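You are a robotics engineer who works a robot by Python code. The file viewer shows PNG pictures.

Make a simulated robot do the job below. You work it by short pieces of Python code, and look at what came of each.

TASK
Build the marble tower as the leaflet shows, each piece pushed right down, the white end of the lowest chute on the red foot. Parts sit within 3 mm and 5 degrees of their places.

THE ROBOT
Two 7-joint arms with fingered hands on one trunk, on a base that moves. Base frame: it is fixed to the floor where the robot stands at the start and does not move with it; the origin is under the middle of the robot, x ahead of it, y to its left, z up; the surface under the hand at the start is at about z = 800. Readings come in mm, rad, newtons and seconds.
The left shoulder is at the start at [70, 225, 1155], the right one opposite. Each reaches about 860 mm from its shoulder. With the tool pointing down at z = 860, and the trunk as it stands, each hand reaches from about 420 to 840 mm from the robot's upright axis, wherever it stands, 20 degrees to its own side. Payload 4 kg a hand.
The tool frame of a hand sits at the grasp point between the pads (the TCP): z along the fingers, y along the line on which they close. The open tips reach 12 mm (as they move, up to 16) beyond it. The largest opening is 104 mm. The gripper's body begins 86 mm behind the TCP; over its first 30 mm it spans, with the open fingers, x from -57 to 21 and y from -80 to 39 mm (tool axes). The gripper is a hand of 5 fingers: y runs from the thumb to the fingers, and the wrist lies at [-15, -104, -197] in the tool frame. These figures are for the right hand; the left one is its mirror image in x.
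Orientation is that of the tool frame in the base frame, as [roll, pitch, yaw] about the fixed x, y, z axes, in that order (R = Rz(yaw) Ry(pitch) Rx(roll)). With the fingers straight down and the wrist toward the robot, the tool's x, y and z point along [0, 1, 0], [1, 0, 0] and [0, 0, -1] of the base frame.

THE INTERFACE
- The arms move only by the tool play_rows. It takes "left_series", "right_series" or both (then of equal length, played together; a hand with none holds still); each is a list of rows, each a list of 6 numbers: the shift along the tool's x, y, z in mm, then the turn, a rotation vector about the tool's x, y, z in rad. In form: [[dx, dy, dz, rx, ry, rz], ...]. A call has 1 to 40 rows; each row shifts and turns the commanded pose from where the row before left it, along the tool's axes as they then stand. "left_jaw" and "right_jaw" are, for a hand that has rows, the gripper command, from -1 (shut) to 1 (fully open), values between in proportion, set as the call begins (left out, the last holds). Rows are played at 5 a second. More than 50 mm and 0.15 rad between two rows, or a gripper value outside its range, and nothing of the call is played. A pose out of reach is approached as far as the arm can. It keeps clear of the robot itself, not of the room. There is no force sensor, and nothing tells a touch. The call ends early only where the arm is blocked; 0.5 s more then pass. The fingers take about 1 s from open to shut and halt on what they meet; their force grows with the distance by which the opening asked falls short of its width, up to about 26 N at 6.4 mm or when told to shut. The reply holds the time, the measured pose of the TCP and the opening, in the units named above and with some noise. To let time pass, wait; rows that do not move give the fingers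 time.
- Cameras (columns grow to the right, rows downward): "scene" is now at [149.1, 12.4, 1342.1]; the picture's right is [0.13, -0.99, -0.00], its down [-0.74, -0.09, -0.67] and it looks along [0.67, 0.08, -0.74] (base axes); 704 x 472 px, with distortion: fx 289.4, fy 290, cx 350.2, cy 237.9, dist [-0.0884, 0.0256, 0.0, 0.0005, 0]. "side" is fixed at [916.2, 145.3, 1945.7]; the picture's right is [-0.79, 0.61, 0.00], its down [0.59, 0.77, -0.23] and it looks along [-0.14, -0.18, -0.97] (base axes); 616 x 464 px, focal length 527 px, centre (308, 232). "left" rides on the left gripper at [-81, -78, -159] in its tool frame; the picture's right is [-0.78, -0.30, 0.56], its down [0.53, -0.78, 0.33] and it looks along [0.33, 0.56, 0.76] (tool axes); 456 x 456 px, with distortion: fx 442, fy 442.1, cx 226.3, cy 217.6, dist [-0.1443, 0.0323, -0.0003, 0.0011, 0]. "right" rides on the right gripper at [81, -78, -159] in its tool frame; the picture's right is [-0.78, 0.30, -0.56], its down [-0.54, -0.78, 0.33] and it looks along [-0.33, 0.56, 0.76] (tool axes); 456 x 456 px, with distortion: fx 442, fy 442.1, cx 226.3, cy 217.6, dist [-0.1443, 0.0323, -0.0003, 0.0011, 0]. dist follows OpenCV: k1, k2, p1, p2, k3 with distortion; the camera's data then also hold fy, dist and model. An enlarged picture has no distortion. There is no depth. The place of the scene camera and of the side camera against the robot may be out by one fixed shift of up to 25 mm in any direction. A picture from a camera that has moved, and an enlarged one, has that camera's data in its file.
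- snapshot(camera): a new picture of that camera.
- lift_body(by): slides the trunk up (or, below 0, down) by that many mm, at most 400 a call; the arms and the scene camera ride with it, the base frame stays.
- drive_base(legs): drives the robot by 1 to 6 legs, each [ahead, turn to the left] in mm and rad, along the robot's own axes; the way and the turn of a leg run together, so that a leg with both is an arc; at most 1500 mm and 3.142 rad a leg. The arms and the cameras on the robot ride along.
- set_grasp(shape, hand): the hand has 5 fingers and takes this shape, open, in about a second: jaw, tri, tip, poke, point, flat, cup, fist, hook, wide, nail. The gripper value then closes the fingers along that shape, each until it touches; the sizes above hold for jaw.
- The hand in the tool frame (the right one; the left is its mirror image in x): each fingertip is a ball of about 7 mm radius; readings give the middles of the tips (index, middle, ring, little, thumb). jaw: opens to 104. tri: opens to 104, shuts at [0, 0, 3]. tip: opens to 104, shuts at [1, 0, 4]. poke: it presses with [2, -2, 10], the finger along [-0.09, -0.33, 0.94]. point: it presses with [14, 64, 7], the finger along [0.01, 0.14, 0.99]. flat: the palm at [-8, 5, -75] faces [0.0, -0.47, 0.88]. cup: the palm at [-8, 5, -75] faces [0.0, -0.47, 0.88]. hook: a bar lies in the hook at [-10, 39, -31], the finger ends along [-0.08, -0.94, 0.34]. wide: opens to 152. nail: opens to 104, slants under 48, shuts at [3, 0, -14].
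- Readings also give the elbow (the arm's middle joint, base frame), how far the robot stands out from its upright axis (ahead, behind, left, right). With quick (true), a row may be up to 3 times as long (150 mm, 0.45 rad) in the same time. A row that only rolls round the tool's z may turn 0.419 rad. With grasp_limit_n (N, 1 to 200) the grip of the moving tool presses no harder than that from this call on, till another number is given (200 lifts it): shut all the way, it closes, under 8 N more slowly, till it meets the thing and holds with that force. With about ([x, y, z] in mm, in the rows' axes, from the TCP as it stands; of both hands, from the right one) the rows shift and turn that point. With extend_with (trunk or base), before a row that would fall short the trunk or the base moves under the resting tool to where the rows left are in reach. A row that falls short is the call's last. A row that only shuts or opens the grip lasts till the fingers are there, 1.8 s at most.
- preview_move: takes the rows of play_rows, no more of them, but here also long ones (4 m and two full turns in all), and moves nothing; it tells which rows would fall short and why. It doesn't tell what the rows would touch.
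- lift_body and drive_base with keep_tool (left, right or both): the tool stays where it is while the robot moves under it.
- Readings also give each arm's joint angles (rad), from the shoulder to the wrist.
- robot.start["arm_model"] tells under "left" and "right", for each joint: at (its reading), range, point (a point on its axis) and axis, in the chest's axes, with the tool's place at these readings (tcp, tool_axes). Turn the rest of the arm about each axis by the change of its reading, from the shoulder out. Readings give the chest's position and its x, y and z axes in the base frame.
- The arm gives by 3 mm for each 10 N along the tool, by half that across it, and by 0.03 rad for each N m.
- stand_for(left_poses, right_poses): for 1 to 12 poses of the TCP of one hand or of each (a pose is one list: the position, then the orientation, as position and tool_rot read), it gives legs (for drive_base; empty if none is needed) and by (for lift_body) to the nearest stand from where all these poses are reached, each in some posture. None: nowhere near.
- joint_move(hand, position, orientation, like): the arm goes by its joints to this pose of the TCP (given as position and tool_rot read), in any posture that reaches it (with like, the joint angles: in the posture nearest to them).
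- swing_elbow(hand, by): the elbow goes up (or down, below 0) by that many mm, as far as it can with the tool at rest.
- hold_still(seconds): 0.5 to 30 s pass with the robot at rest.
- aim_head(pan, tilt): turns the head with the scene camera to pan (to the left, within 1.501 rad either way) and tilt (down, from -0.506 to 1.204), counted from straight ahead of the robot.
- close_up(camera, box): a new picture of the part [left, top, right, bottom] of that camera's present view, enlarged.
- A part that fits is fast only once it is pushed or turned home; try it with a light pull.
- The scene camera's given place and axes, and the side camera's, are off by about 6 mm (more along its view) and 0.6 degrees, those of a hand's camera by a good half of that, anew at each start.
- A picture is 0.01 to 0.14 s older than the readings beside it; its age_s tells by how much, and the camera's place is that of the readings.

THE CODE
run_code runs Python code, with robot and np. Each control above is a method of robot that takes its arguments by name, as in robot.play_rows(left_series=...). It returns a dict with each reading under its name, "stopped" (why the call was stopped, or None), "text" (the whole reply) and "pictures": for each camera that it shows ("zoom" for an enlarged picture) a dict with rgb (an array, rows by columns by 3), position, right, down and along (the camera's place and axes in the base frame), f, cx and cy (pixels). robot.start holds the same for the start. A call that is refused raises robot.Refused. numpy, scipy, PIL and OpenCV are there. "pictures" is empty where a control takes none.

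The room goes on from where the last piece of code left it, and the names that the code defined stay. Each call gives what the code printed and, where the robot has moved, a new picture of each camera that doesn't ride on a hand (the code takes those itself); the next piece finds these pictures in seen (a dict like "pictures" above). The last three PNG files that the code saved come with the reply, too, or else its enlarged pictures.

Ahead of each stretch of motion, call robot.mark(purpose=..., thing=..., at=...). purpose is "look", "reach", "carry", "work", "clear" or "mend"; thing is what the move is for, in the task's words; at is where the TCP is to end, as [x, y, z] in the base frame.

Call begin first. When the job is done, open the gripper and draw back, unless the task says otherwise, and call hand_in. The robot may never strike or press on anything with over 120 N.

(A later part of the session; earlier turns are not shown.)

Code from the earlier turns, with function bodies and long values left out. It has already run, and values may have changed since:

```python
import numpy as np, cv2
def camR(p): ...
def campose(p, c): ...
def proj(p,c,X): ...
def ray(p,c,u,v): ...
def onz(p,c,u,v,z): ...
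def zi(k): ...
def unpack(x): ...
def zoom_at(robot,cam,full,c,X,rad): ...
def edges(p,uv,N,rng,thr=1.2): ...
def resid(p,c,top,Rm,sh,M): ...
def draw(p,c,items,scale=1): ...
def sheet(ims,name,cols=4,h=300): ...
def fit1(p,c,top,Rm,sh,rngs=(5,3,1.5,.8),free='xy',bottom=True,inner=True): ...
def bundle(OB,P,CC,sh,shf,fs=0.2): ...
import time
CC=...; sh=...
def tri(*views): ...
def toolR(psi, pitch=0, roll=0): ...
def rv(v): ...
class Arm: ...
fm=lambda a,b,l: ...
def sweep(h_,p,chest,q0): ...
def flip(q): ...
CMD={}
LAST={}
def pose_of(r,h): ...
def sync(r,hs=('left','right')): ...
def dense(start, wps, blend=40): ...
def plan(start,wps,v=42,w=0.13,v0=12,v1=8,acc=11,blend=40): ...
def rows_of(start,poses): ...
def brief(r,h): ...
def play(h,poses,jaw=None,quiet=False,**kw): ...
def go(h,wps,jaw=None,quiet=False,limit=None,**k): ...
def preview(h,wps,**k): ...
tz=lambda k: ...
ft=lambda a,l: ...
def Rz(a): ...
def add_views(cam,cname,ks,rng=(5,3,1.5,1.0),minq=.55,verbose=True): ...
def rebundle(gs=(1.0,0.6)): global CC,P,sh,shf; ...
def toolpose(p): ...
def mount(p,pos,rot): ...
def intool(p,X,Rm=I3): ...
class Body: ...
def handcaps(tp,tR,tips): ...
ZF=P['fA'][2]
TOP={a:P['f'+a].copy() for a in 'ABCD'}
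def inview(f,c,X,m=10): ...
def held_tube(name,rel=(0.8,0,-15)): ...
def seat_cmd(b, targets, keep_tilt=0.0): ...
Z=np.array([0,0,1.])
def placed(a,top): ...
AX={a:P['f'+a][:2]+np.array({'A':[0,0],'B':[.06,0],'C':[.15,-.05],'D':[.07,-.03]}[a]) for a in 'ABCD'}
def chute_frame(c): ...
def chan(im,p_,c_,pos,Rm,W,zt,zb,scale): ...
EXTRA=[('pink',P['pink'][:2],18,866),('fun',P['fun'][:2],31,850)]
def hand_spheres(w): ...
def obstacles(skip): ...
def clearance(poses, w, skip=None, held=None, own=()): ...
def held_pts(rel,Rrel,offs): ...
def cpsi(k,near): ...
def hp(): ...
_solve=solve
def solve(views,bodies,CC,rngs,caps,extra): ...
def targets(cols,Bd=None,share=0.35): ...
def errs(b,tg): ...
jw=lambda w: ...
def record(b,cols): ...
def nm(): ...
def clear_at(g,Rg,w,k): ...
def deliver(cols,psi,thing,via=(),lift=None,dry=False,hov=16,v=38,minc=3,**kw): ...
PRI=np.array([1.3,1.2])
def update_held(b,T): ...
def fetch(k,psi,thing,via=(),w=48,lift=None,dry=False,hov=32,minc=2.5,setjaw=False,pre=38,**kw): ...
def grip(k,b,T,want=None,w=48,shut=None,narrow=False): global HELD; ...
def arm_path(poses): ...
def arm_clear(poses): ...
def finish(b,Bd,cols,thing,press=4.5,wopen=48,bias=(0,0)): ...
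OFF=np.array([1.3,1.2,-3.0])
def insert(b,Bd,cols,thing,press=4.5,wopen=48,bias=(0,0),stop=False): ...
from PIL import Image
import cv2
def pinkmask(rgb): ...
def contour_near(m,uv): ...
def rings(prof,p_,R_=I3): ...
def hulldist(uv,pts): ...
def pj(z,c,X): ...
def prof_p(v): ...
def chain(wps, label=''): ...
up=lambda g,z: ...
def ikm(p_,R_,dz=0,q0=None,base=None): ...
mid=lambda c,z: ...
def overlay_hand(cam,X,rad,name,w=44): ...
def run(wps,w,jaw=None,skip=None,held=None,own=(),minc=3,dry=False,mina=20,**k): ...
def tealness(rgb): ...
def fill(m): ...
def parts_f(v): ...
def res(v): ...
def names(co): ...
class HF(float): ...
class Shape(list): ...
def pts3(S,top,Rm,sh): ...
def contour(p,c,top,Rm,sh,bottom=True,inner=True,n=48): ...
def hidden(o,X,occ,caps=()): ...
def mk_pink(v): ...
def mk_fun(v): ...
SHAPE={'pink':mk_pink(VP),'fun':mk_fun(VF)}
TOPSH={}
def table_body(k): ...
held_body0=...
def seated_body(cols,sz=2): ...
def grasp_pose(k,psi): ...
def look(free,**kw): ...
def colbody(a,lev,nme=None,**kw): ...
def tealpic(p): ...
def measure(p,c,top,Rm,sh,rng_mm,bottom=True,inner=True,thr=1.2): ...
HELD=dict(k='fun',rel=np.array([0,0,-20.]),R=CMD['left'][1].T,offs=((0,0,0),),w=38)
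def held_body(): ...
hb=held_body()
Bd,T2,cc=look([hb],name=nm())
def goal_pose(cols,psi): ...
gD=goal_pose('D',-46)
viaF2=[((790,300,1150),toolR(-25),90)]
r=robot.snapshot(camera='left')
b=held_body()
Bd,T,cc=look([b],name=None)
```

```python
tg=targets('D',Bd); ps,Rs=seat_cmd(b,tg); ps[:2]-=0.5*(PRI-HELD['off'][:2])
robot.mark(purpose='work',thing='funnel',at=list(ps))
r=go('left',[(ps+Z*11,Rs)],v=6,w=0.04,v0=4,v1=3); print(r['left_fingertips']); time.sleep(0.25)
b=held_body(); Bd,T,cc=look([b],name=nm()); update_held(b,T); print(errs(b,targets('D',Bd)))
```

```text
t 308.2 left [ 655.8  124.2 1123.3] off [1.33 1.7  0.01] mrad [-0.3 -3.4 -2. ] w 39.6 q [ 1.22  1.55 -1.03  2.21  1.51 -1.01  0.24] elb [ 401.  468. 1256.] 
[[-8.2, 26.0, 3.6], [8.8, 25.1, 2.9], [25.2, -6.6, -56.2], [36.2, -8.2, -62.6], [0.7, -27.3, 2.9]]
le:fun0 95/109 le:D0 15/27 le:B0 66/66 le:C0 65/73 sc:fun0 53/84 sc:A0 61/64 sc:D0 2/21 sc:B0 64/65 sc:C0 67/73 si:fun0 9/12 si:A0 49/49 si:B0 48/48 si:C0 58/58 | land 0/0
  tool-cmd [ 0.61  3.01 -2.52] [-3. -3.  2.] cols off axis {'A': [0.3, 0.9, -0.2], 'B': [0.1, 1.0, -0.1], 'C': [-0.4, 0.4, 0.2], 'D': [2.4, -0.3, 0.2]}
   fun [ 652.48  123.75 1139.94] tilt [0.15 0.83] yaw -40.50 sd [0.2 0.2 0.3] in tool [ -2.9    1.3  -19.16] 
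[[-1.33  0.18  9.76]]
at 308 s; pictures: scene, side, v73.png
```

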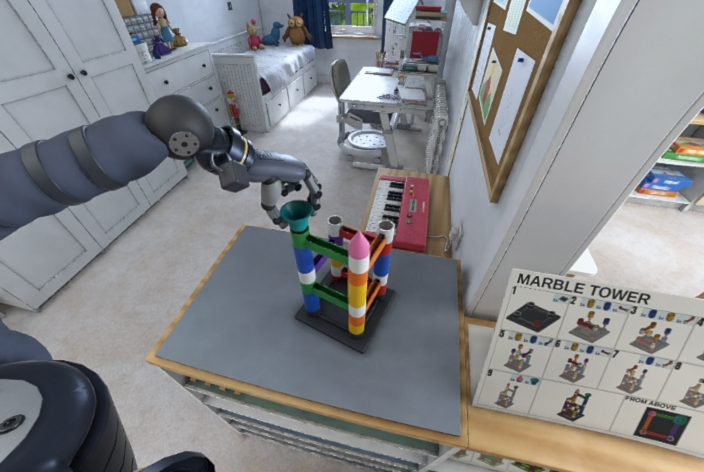

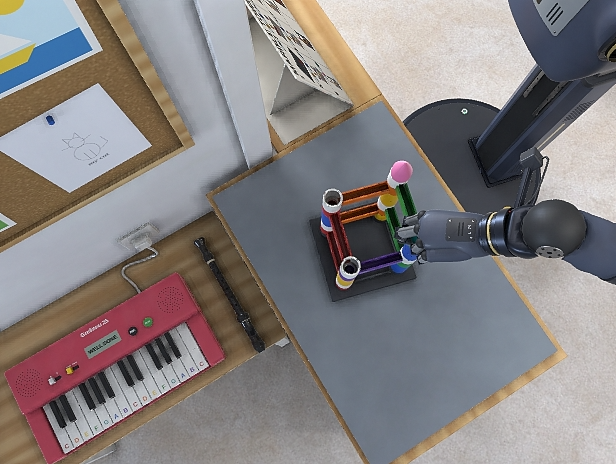

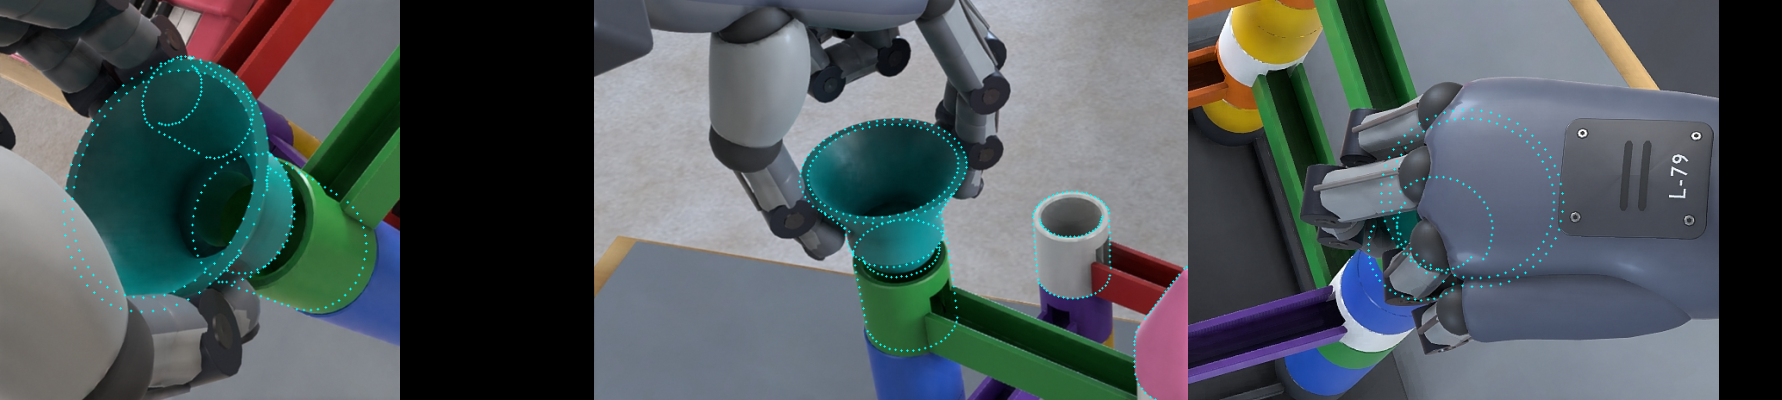

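```python
def lookD(b,name=None):
    d7=Body('D7',TOP['D'],sp=(.79,.79,.25),sr=(.003,.003,1e-4),shape=sh,inner=False)
    Bd,T,cc=look([b,d7],name=name,cols='ABC',rngs=(4,2.5,1.5,1,.6)); Bd['D']=d7; print('D',(d7.pose()[0]-np.r_[AX['D'],TOP['D'][2]]).round(2)); return Bd,T
b=held_body(); Bd,T=lookD(b,nm()); update_held(b,T); e=errs(b,targets('D',Bd)); print(e)
```

```text
le:fun0 97/111 le:D70 28/29 le:B0 66/66 le:C0 68/74 sc:fun0 136/147 sc:D70 31/35 sc:A0 59/64 sc:B0 64/66 sc:C0 67/73 si:fun0 8/11 si:D70 6/10 si:A0 49/49 si:B0 66/66 si:C0 58/58 | land 0/0
  tool-cmd [ 1.06  2.8  -1.87] [ 2. -5. -1.] cols off axis {'A': [0.4, 1.0, -0.1], 'B': [0.2, 1.0, -0.1], 'C': [-0.2, 0.4, 0.3]}
   fun [ 652.84  123.45 1140.62] tilt [0.06 0.49] yaw -40.59 sd [0.2 0.2 0.2] in tool [ -2.94   1.28 -19.2 ] 
   D7 [ 652.24  122.78 1093.98] tilt [-0.01 -0.03] yaw -0.00 sd [0.2 0.2 0.2] in tool [-4.51 -3.03 27.22] 
D [ 0.04 -0.44 -0.05]
[[ 0.59  0.07 10.64]]
at 308 s; pictures: v74.png
```

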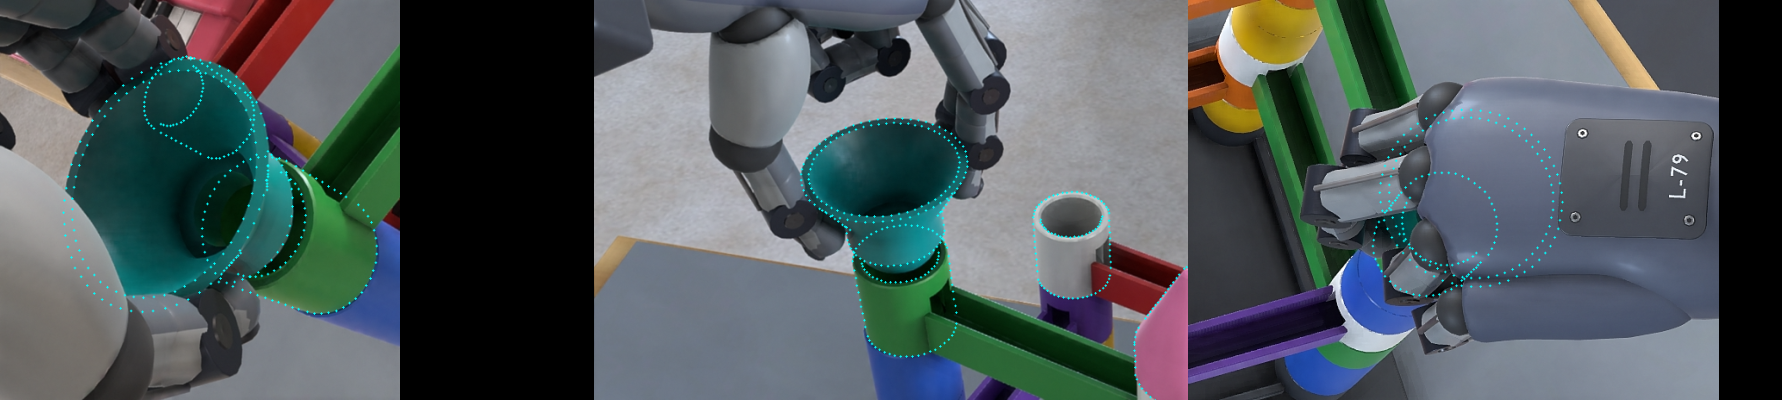

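```python
pc,Rc=CMD['left']; ps=pc-e[0]+np.r_[-0.25*(PRI-HELD['off'][:2]),0]
robot.mark(purpose='work',thing='funnel',at=list(ps))
r=play('left',[(ps+Z*d,Rc) for d in(7,3.5,1,-1.5,-3.3)]); print(r['left_fingertips']); time.sleep(0.25)
b=seated_body('D'); Bd,T=lookD(b,nm()); e2=errs(b,[np.r_[AX['D'],TOP['D'][2]]]); print('pressed',e2)
assert abs(e2[0,2])<1.2 and np.abs(e2[0,:2]).max()<2.5
robot.mark(purpose='clear',thing='funnel',at=list(ps+Z*70))
r=play('left',[CMD['left']],jaw=jw(78)); print(r['left_fingertips']); time.sleep(0.25)
b=seated_body('D'); Bd,T=lookD(b,nm()); print('released',errs(b,[np.r_[AX['D'],TOP['D'][2]]]))
```

```text
t 309.7 left [ 655.2  122.4 1109.1] off [ 1.39 -0.43 -0.25] mrad [-0.3 -3.4 -2. ] w 44.3 q [ 1.2   1.56 -1.05  2.22  1.48 -0.97  0.25] elb [ 398.  469. 1259.] 
[[-8.7, 28.7, 4.1], [8.5, 29.2, 2.9], [25.2, -6.6, -56.2], [36.2, -8.2, -62.6], [1.1, -28.5, 2.5]]
le:fun0 106/113 le:D70 22/23 le:B0 66/66 le:C0 67/73 sc:fun0 139/155 sc:D70 27/30 sc:A0 59/62 sc:B0 63/65 sc:C0 67/73 si:fun0 7/11 si:A0 49/49 si:B0 66/66 si:C0 58/58 | land 0/0
  tool-cmd [ 1.15  0.88 -1.85] [ 1. -4. -2.] cols off axis {'A': [0.3, 1.0, -0.1], 'B': [0.2, 1.0, -0.1], 'C': [-0.2, 0.4, 0.3]}
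   fun [ 652.61  122.32 1130.02] tilt [-0.02  0.11] yaw 0.00 sd [0.2 0.2 0.3] in tool [ -2.36   1.51 -22.51] 
   D7 [ 652.29  122.81 1093.98] tilt [ 0.   -0.01] yaw 0.00 sd [0.3 0.2 0.2] in tool [-2.73 -2.48 13.31] 
D [ 0.09 -0.4  -0.05]
pressed [[ 0.42 -0.97 -0.01]]
t 310.6 left [ 655.2  122.4 1109.4] off [ 1.39 -0.43  0.05] mrad [-1.7 -4.8 -2. ] w 74.2 q [ 1.2   1.56 -1.05  2.22  1.48 -0.97  0.25] elb [ 398.  469. 1259.] 
[[-9.3, 45.9, 4.1], [9.3, 45.7, 2.7], [25.4, -7.5, -55.4], [35.7, -8.2, -61.6], [-0.4, -46.7, 3.2]]
le:fun0 119/126 le:D70 28/29 le:B0 66/66 le:C0 67/73 sc:fun0 155/159 sc:D70 26/28 sc:A0 56/61 sc:B0 62/65 sc:C0 67/73 si:fun0 6/10 si:D70 8/8 si:A0 49/49 si:B0 66/66 si:C0 58/58 | land 0/0
  tool-cmd [ 1.08  0.91 -1.55] [ 0. -4. -2.] cols off axis {'A': [0.4, 1.0, -0.1], 'B': [0.2, 1.0, -0.1], 'C': [-0.2, 0.4, 0.3]}
   fun [ 652.55  122.44 1130.  ] tilt [-0.01  0.11] yaw 0.00 sd [0.2 0.2 0.2] in tool [ -2.3    1.43 -22.19] 
   D7 [ 652.22  122.84 1093.97] tilt [ 0.01 -0.02] yaw 0.00 sd [0.2 0.2 0.2] in tool [-2.73 -2.51 13.62] 
D [ 0.02 -0.38 -0.06]
released [[ 0.36 -0.85 -0.03]]
at 311 s; pictures: scene, side, v75.png, v76.png
```

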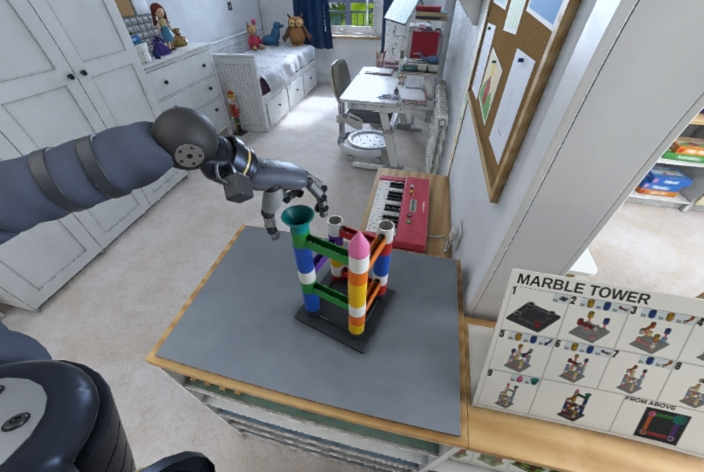

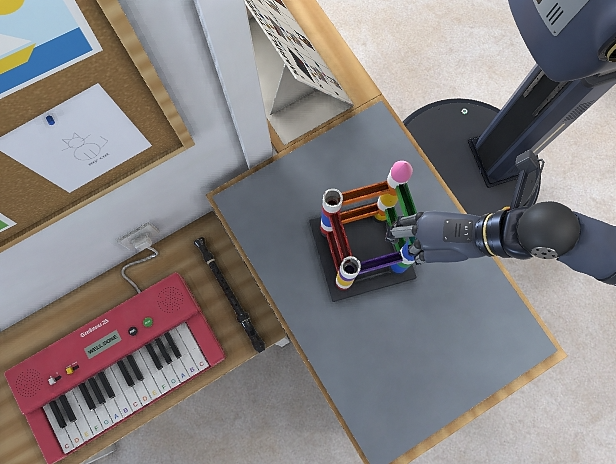

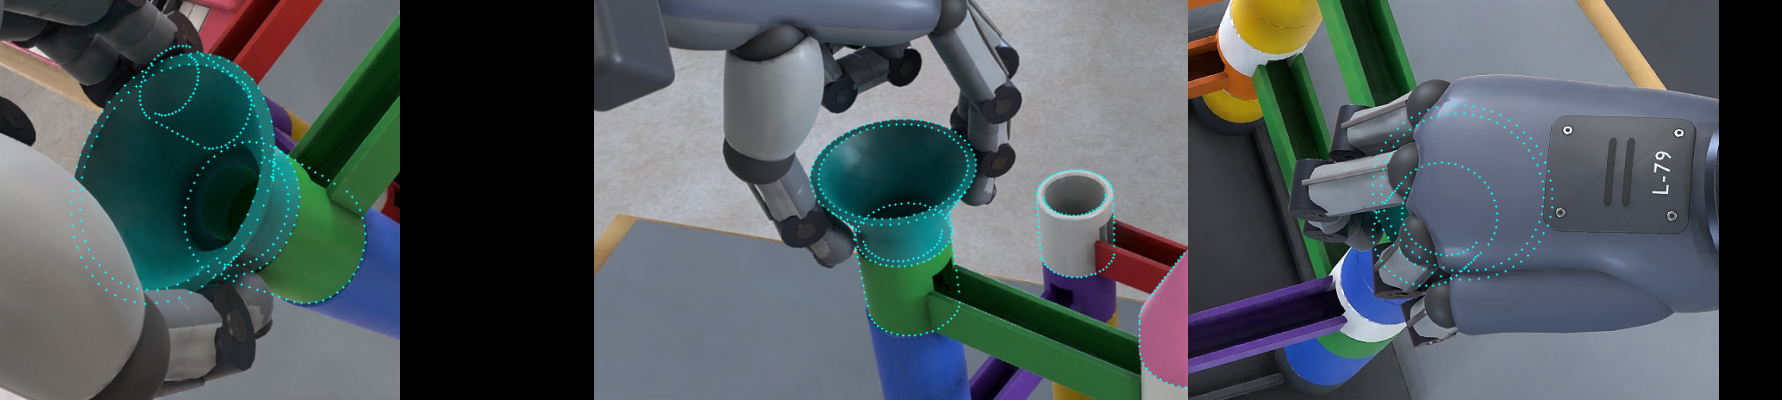

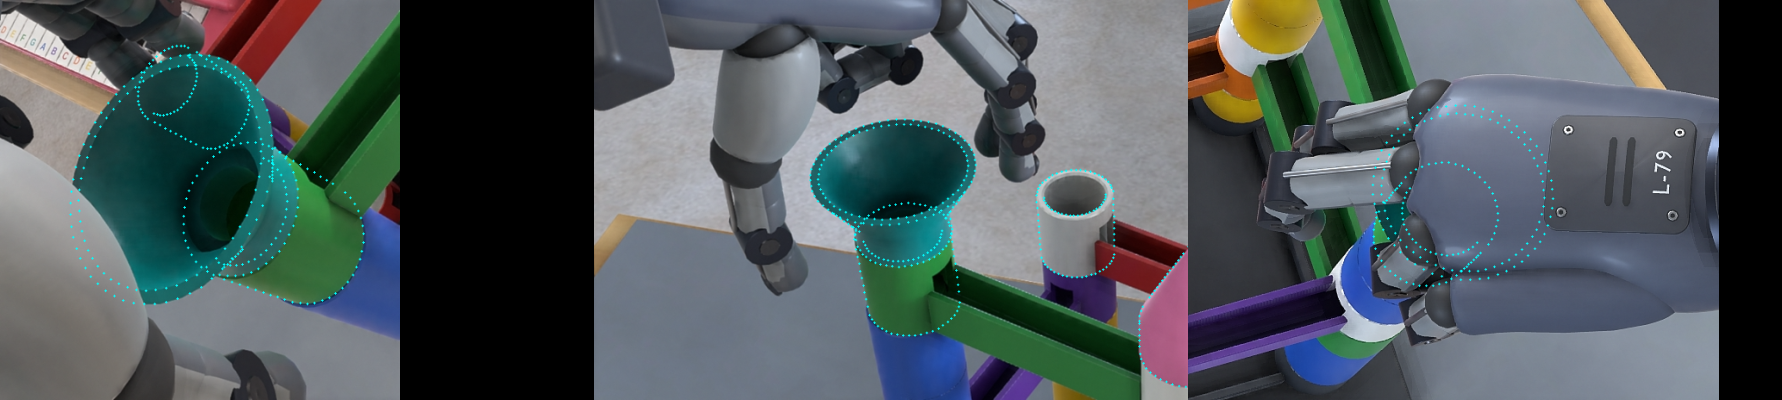

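```python
record(b,'D'); TOPSH['D']=SHAPE['fun']; EXTRA.append(('rimD',TOP['D'][:2].copy(),29.5,1125))
pc,Rc=CMD['left']; endp=np.array([640,400,1130.])
robot.mark(purpose='clear',thing='funnel',at=list(endp))
wps=[(pc+Z*75,Rc,22),(np.array([645,290,1180.]),toolR(-25),60),(endp,toolR(-10))]
run(wps,80,dry=True)
run(wps,80,jaw=1.0,minc=5)
time.sleep(0.4)
Bd,T,cc=look([],name=nm())
```

```text
12 rows, clearance [(8.5, 'rimD', 1), (20.5, 'D', 1), (39.1, 'ch7', 1), (74.8, 'C', 1)] arm ((160, 'D', 0), array([ 1.3 ,  2.08, -1.2 ,  1.96,  1.68, -1.01,  0.1 ]), array([ 236.,  493., 1300.]))
12 rows, clearance [(8.5, 'rimD', 1), (20.5, 'D', 1), (39.1, 'ch7', 1), (74.8, 'C', 1)] arm ((160, 'D', 0), array([ 1.3 ,  2.08, -1.2 ,  1.96,  1.68, -1.01,  0.1 ]), array([ 236.,  493., 1300.]))
t 313.4 left [ 643.1  399.4 1129.5] off [ 3.1 -0.6 -0.5] mrad [-3.7  2.3 -2.3] w 98.6 q [ 1.29  2.07 -1.18  1.95  1.69 -1.01  0.1 ] elb [ 238.  494. 1300.] 
Traceback (most recent call last):
  File "code153", line 8, in <module>
    Bd,T,cc=look([],name=nm())
            ~~~~^^^^^^^^^^^^^^
  File "code141", line 3, in look
    def look(free,**kw): return look1(free,**{**LOOKKW,**kw})
                                ~~~~~^^^^^^^^^^^^^^^^^^^^^^^^
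  File "code112", line 3, in look
    Bd,T,cc=look0(free,**kw)
            ~~~~~^^^^^^^^^^^
KeyError: 'left'
at 313 s; pictures: scene, side, v77.png
```

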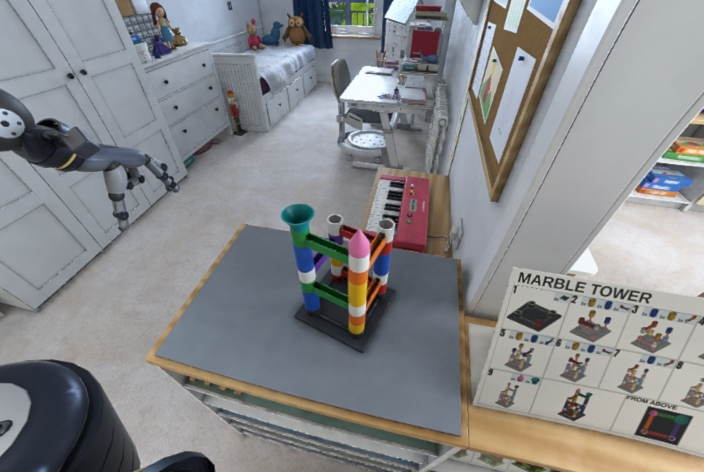

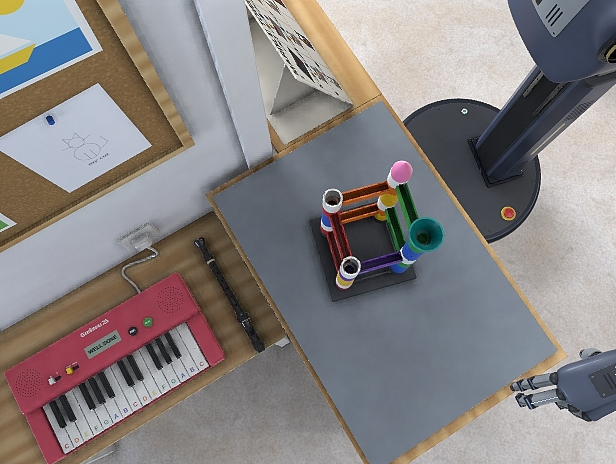

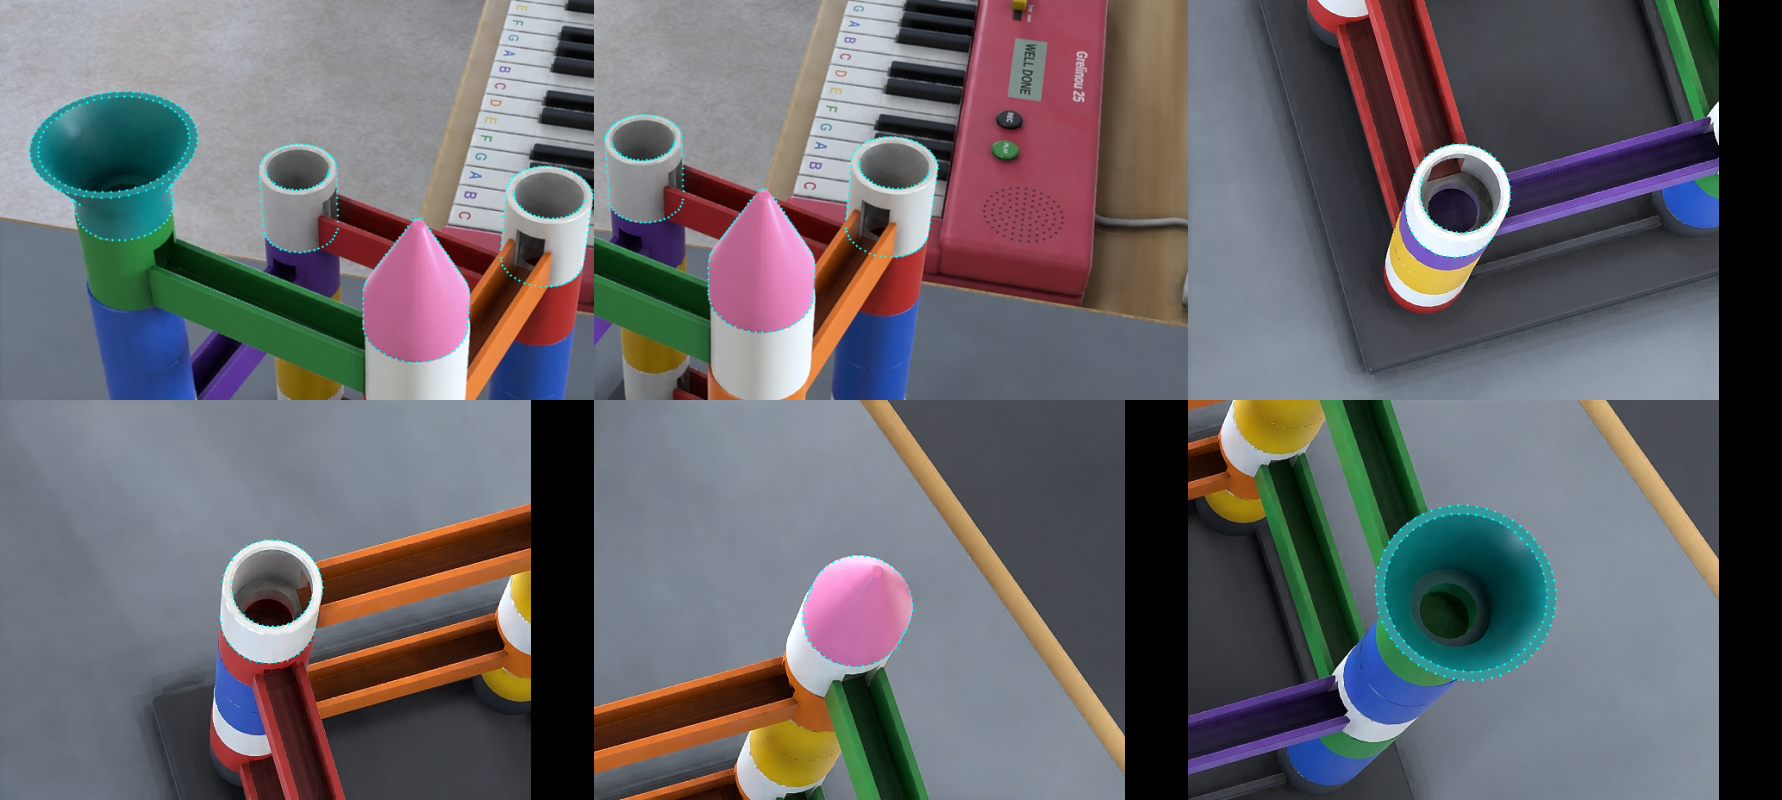

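```python
F={c:robot.snapshot(camera=c)['pictures'][c] for c in('scene','side')}
NL={'A':5,'B':6,'C':8,'D':8}; bodies=[]
for a in 'ABCD':
    for l in range(1,NL[a]+1):
        top=l==NL[a]
        bodies.append(Body(a+str(l),np.r_[AX[a],ZF+36*l],sp=(1.0,1.0,.6 if top else .25),sr=(.02,.02,1e-4) if top else (.004,.004,1e-4),shape=TOPSH.get(a,sh) if top else sh,inner=top))
views=[]
for c in F:
    done=set()
    for bi,b_ in enumerate(bodies):
        if bi in done: continue
        z=zoom_at(robot,c,F[c],CC[c],b_.p0-[0,0,20],42)
        lst=[(bj,0) for bj,bb in enumerate(bodies) if bj not in done and (bj==bi or inview(z,CC[c],bb.p0-[0,0,15],70))]; done|={j for j,_ in lst}; views.append((c,z,lst))
ccF,stat=_solve(views,bodies,CC,(2.5,1.5,1,.6),(),[])
for b_ in bodies:
    p_,R_=b_.pose(); print(b_.name,(p_-b_.p0).round(1),'tilt %.1f'%np.degrees(np.hypot(*R_[:2,2])),'pts',sum(s[3] for s in stat if s[1]==b_.name),'/',sum(s[4] for s in stat if s[1]==b_.name))
z1=robot.close_up(camera='scene',box=[225,195,465,356])['pictures']['zoom']; z2=robot.close_up(camera='side',box=[270,150,480,308])['pictures']['zoom']
Image.fromarray(cv2.resize(z1['rgb'],None,fx=2,fy=2,interpolation=cv2.INTER_CUBIC)).save('final_a9.png'); Image.fromarray(cv2.resize(z2['rgb'],None,fx=1.6,fy=1.6,interpolation=cv2.INTER_CUBIC)).save('final_b9.png')
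z3=robot.close_up(camera='scene',box=[480,265,704,415])['pictures']['zoom']; Image.fromarray(cv2.resize(z3['rgb'],None,fx=2,fy=2,interpolation=cv2.INTER_CUBIC)).save('final_c9.png')
```

```text
A1 [ 0.5 -0.2 -0.1] tilt 0.0 pts 50 / 54
A2 [ 0.6 -0.3  0.1] tilt 0.0 pts 46 / 47
A3 [ 0.2  0.  -0. ] tilt 0.0 pts 6 / 6
A4 [ 0.4  0.4 -0. ] tilt 0.0 pts 34 / 38
A5 [ 0.3  0.8 -0.1] tilt 0.2 pts 145 / 152
B1 [ 0.2 -0.2  0. ] tilt 0.0 pts 37 / 46
B2 [ 0.1  0.5 -0. ] tilt 0.0 pts 42 / 45
B3 [0.2 0.7 0.1] tilt 0.0 pts 51 / 53
B4 [-0.3  0.7 -0. ] tilt 0.0 pts 18 / 25
B5 [0.  0.8 0.1] tilt 0.0 pts 38 / 40
B6 [ 0.1  0.8 -0.1] tilt 0.2 pts 162 / 165
C1 [-0.2  0.4 -0.1] tilt 0.0 pts 54 / 55
C2 [-0.3 -0.3  0. ] tilt 0.0 pts 46 / 51
C3 [ 0.6  0.3 -0. ] tilt 0.0 pts 62 / 64
C4 [0.1 0.8 0.1] tilt 0.0 pts 58 / 60
C5 [-0.5  0.8 -0. ] tilt 0.0 pts 27 / 31
C6 [ 0.   0.7 -0.1] tilt 0.0 pts 49 / 53
C7 [ 0.  -0.4 -0. ] tilt 0.0 pts 66 / 67
C8 [-0.3  0.4  0.4] tilt 0.2 pts 126 / 131
D1 [-0.5 -0.1 -0.1] tilt 0.0 pts 58 / 58
D2 [0.3 0.1 0. ] tilt 0.0 pts 18 / 20
D3 [ 0.5  0.3 -0. ] tilt 0.0 pts 38 / 42
D4 [ 0.1  0.  -0.1] tilt 0.0 pts 51 / 52
D5 [-0.3  0.1  0.1] tilt 0.0 pts 61 / 61
D6 [-0.   0.4  0. ] tilt 0.0 pts 32 / 36
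D7 [ 0.  -0.4 -0. ] tilt 0.0 pts 46 / 48
D8 [ 0.3 -0.8  0. ] tilt 0.2 pts 229 / 236
at 313 s; pictures: final_a9.png, final_b9.png, final_c9.png
```

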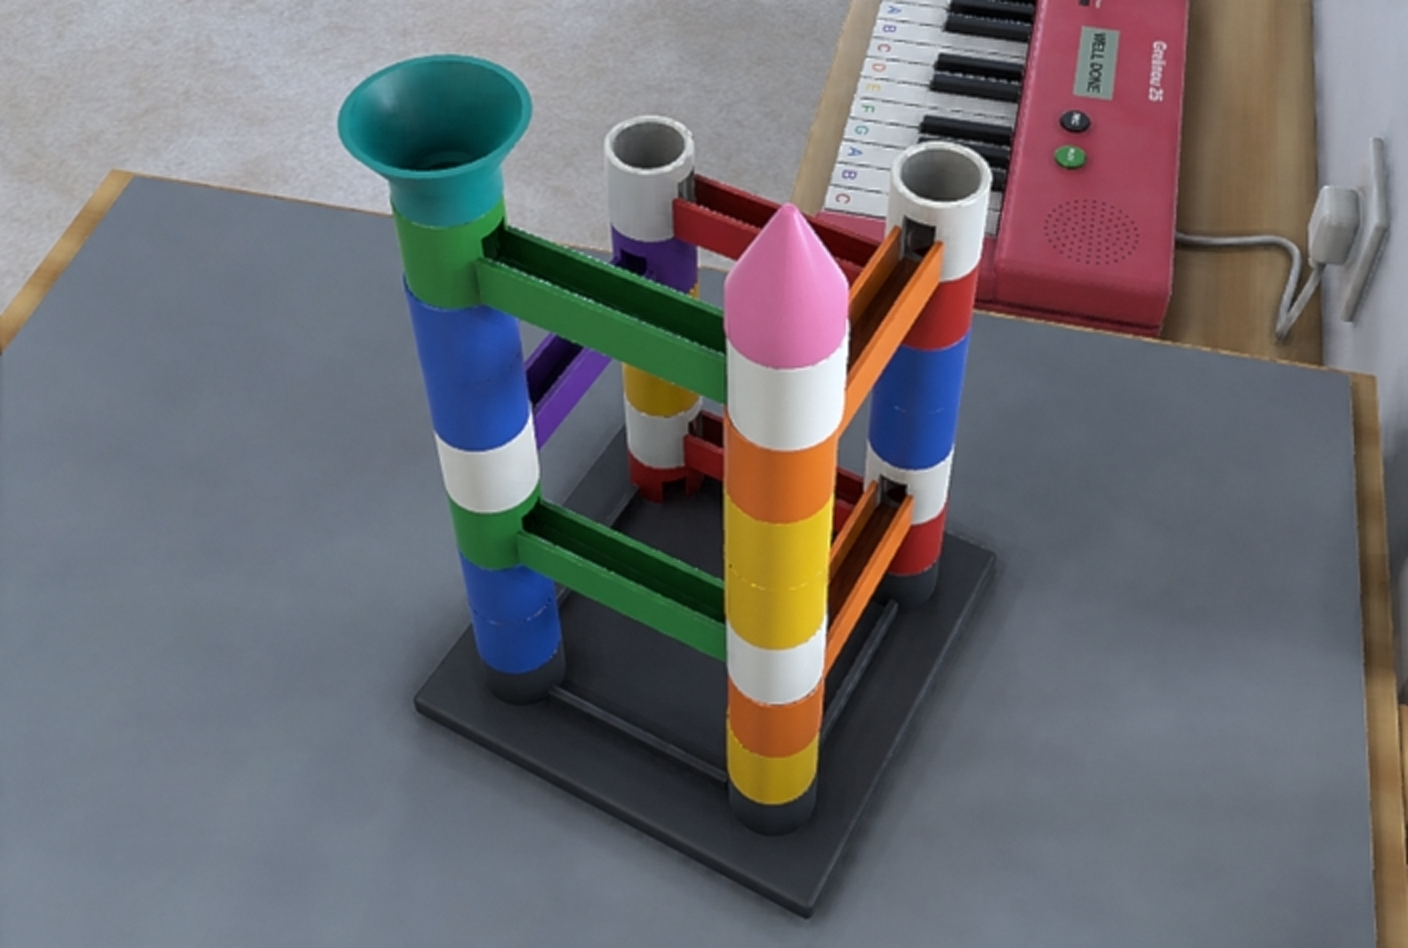

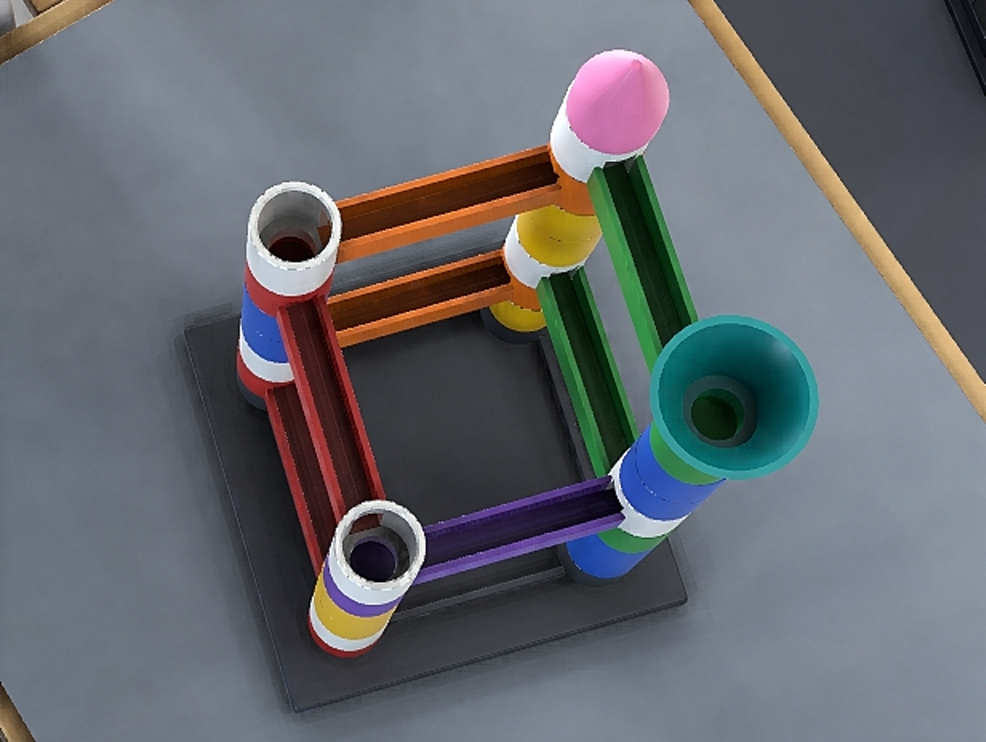

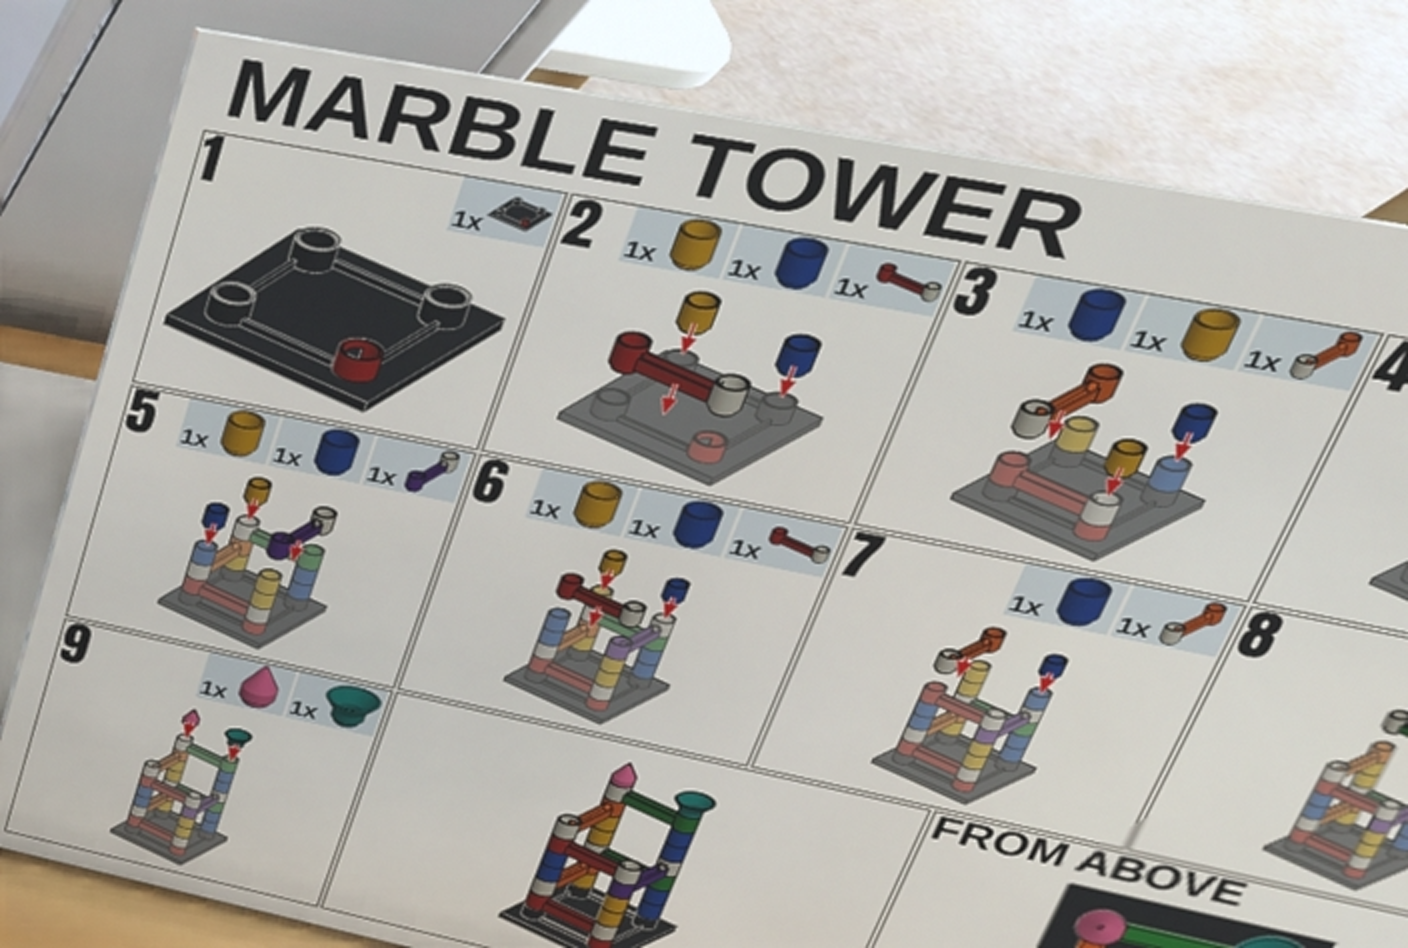

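Request:
hand_in()

```text
Handed in.
```

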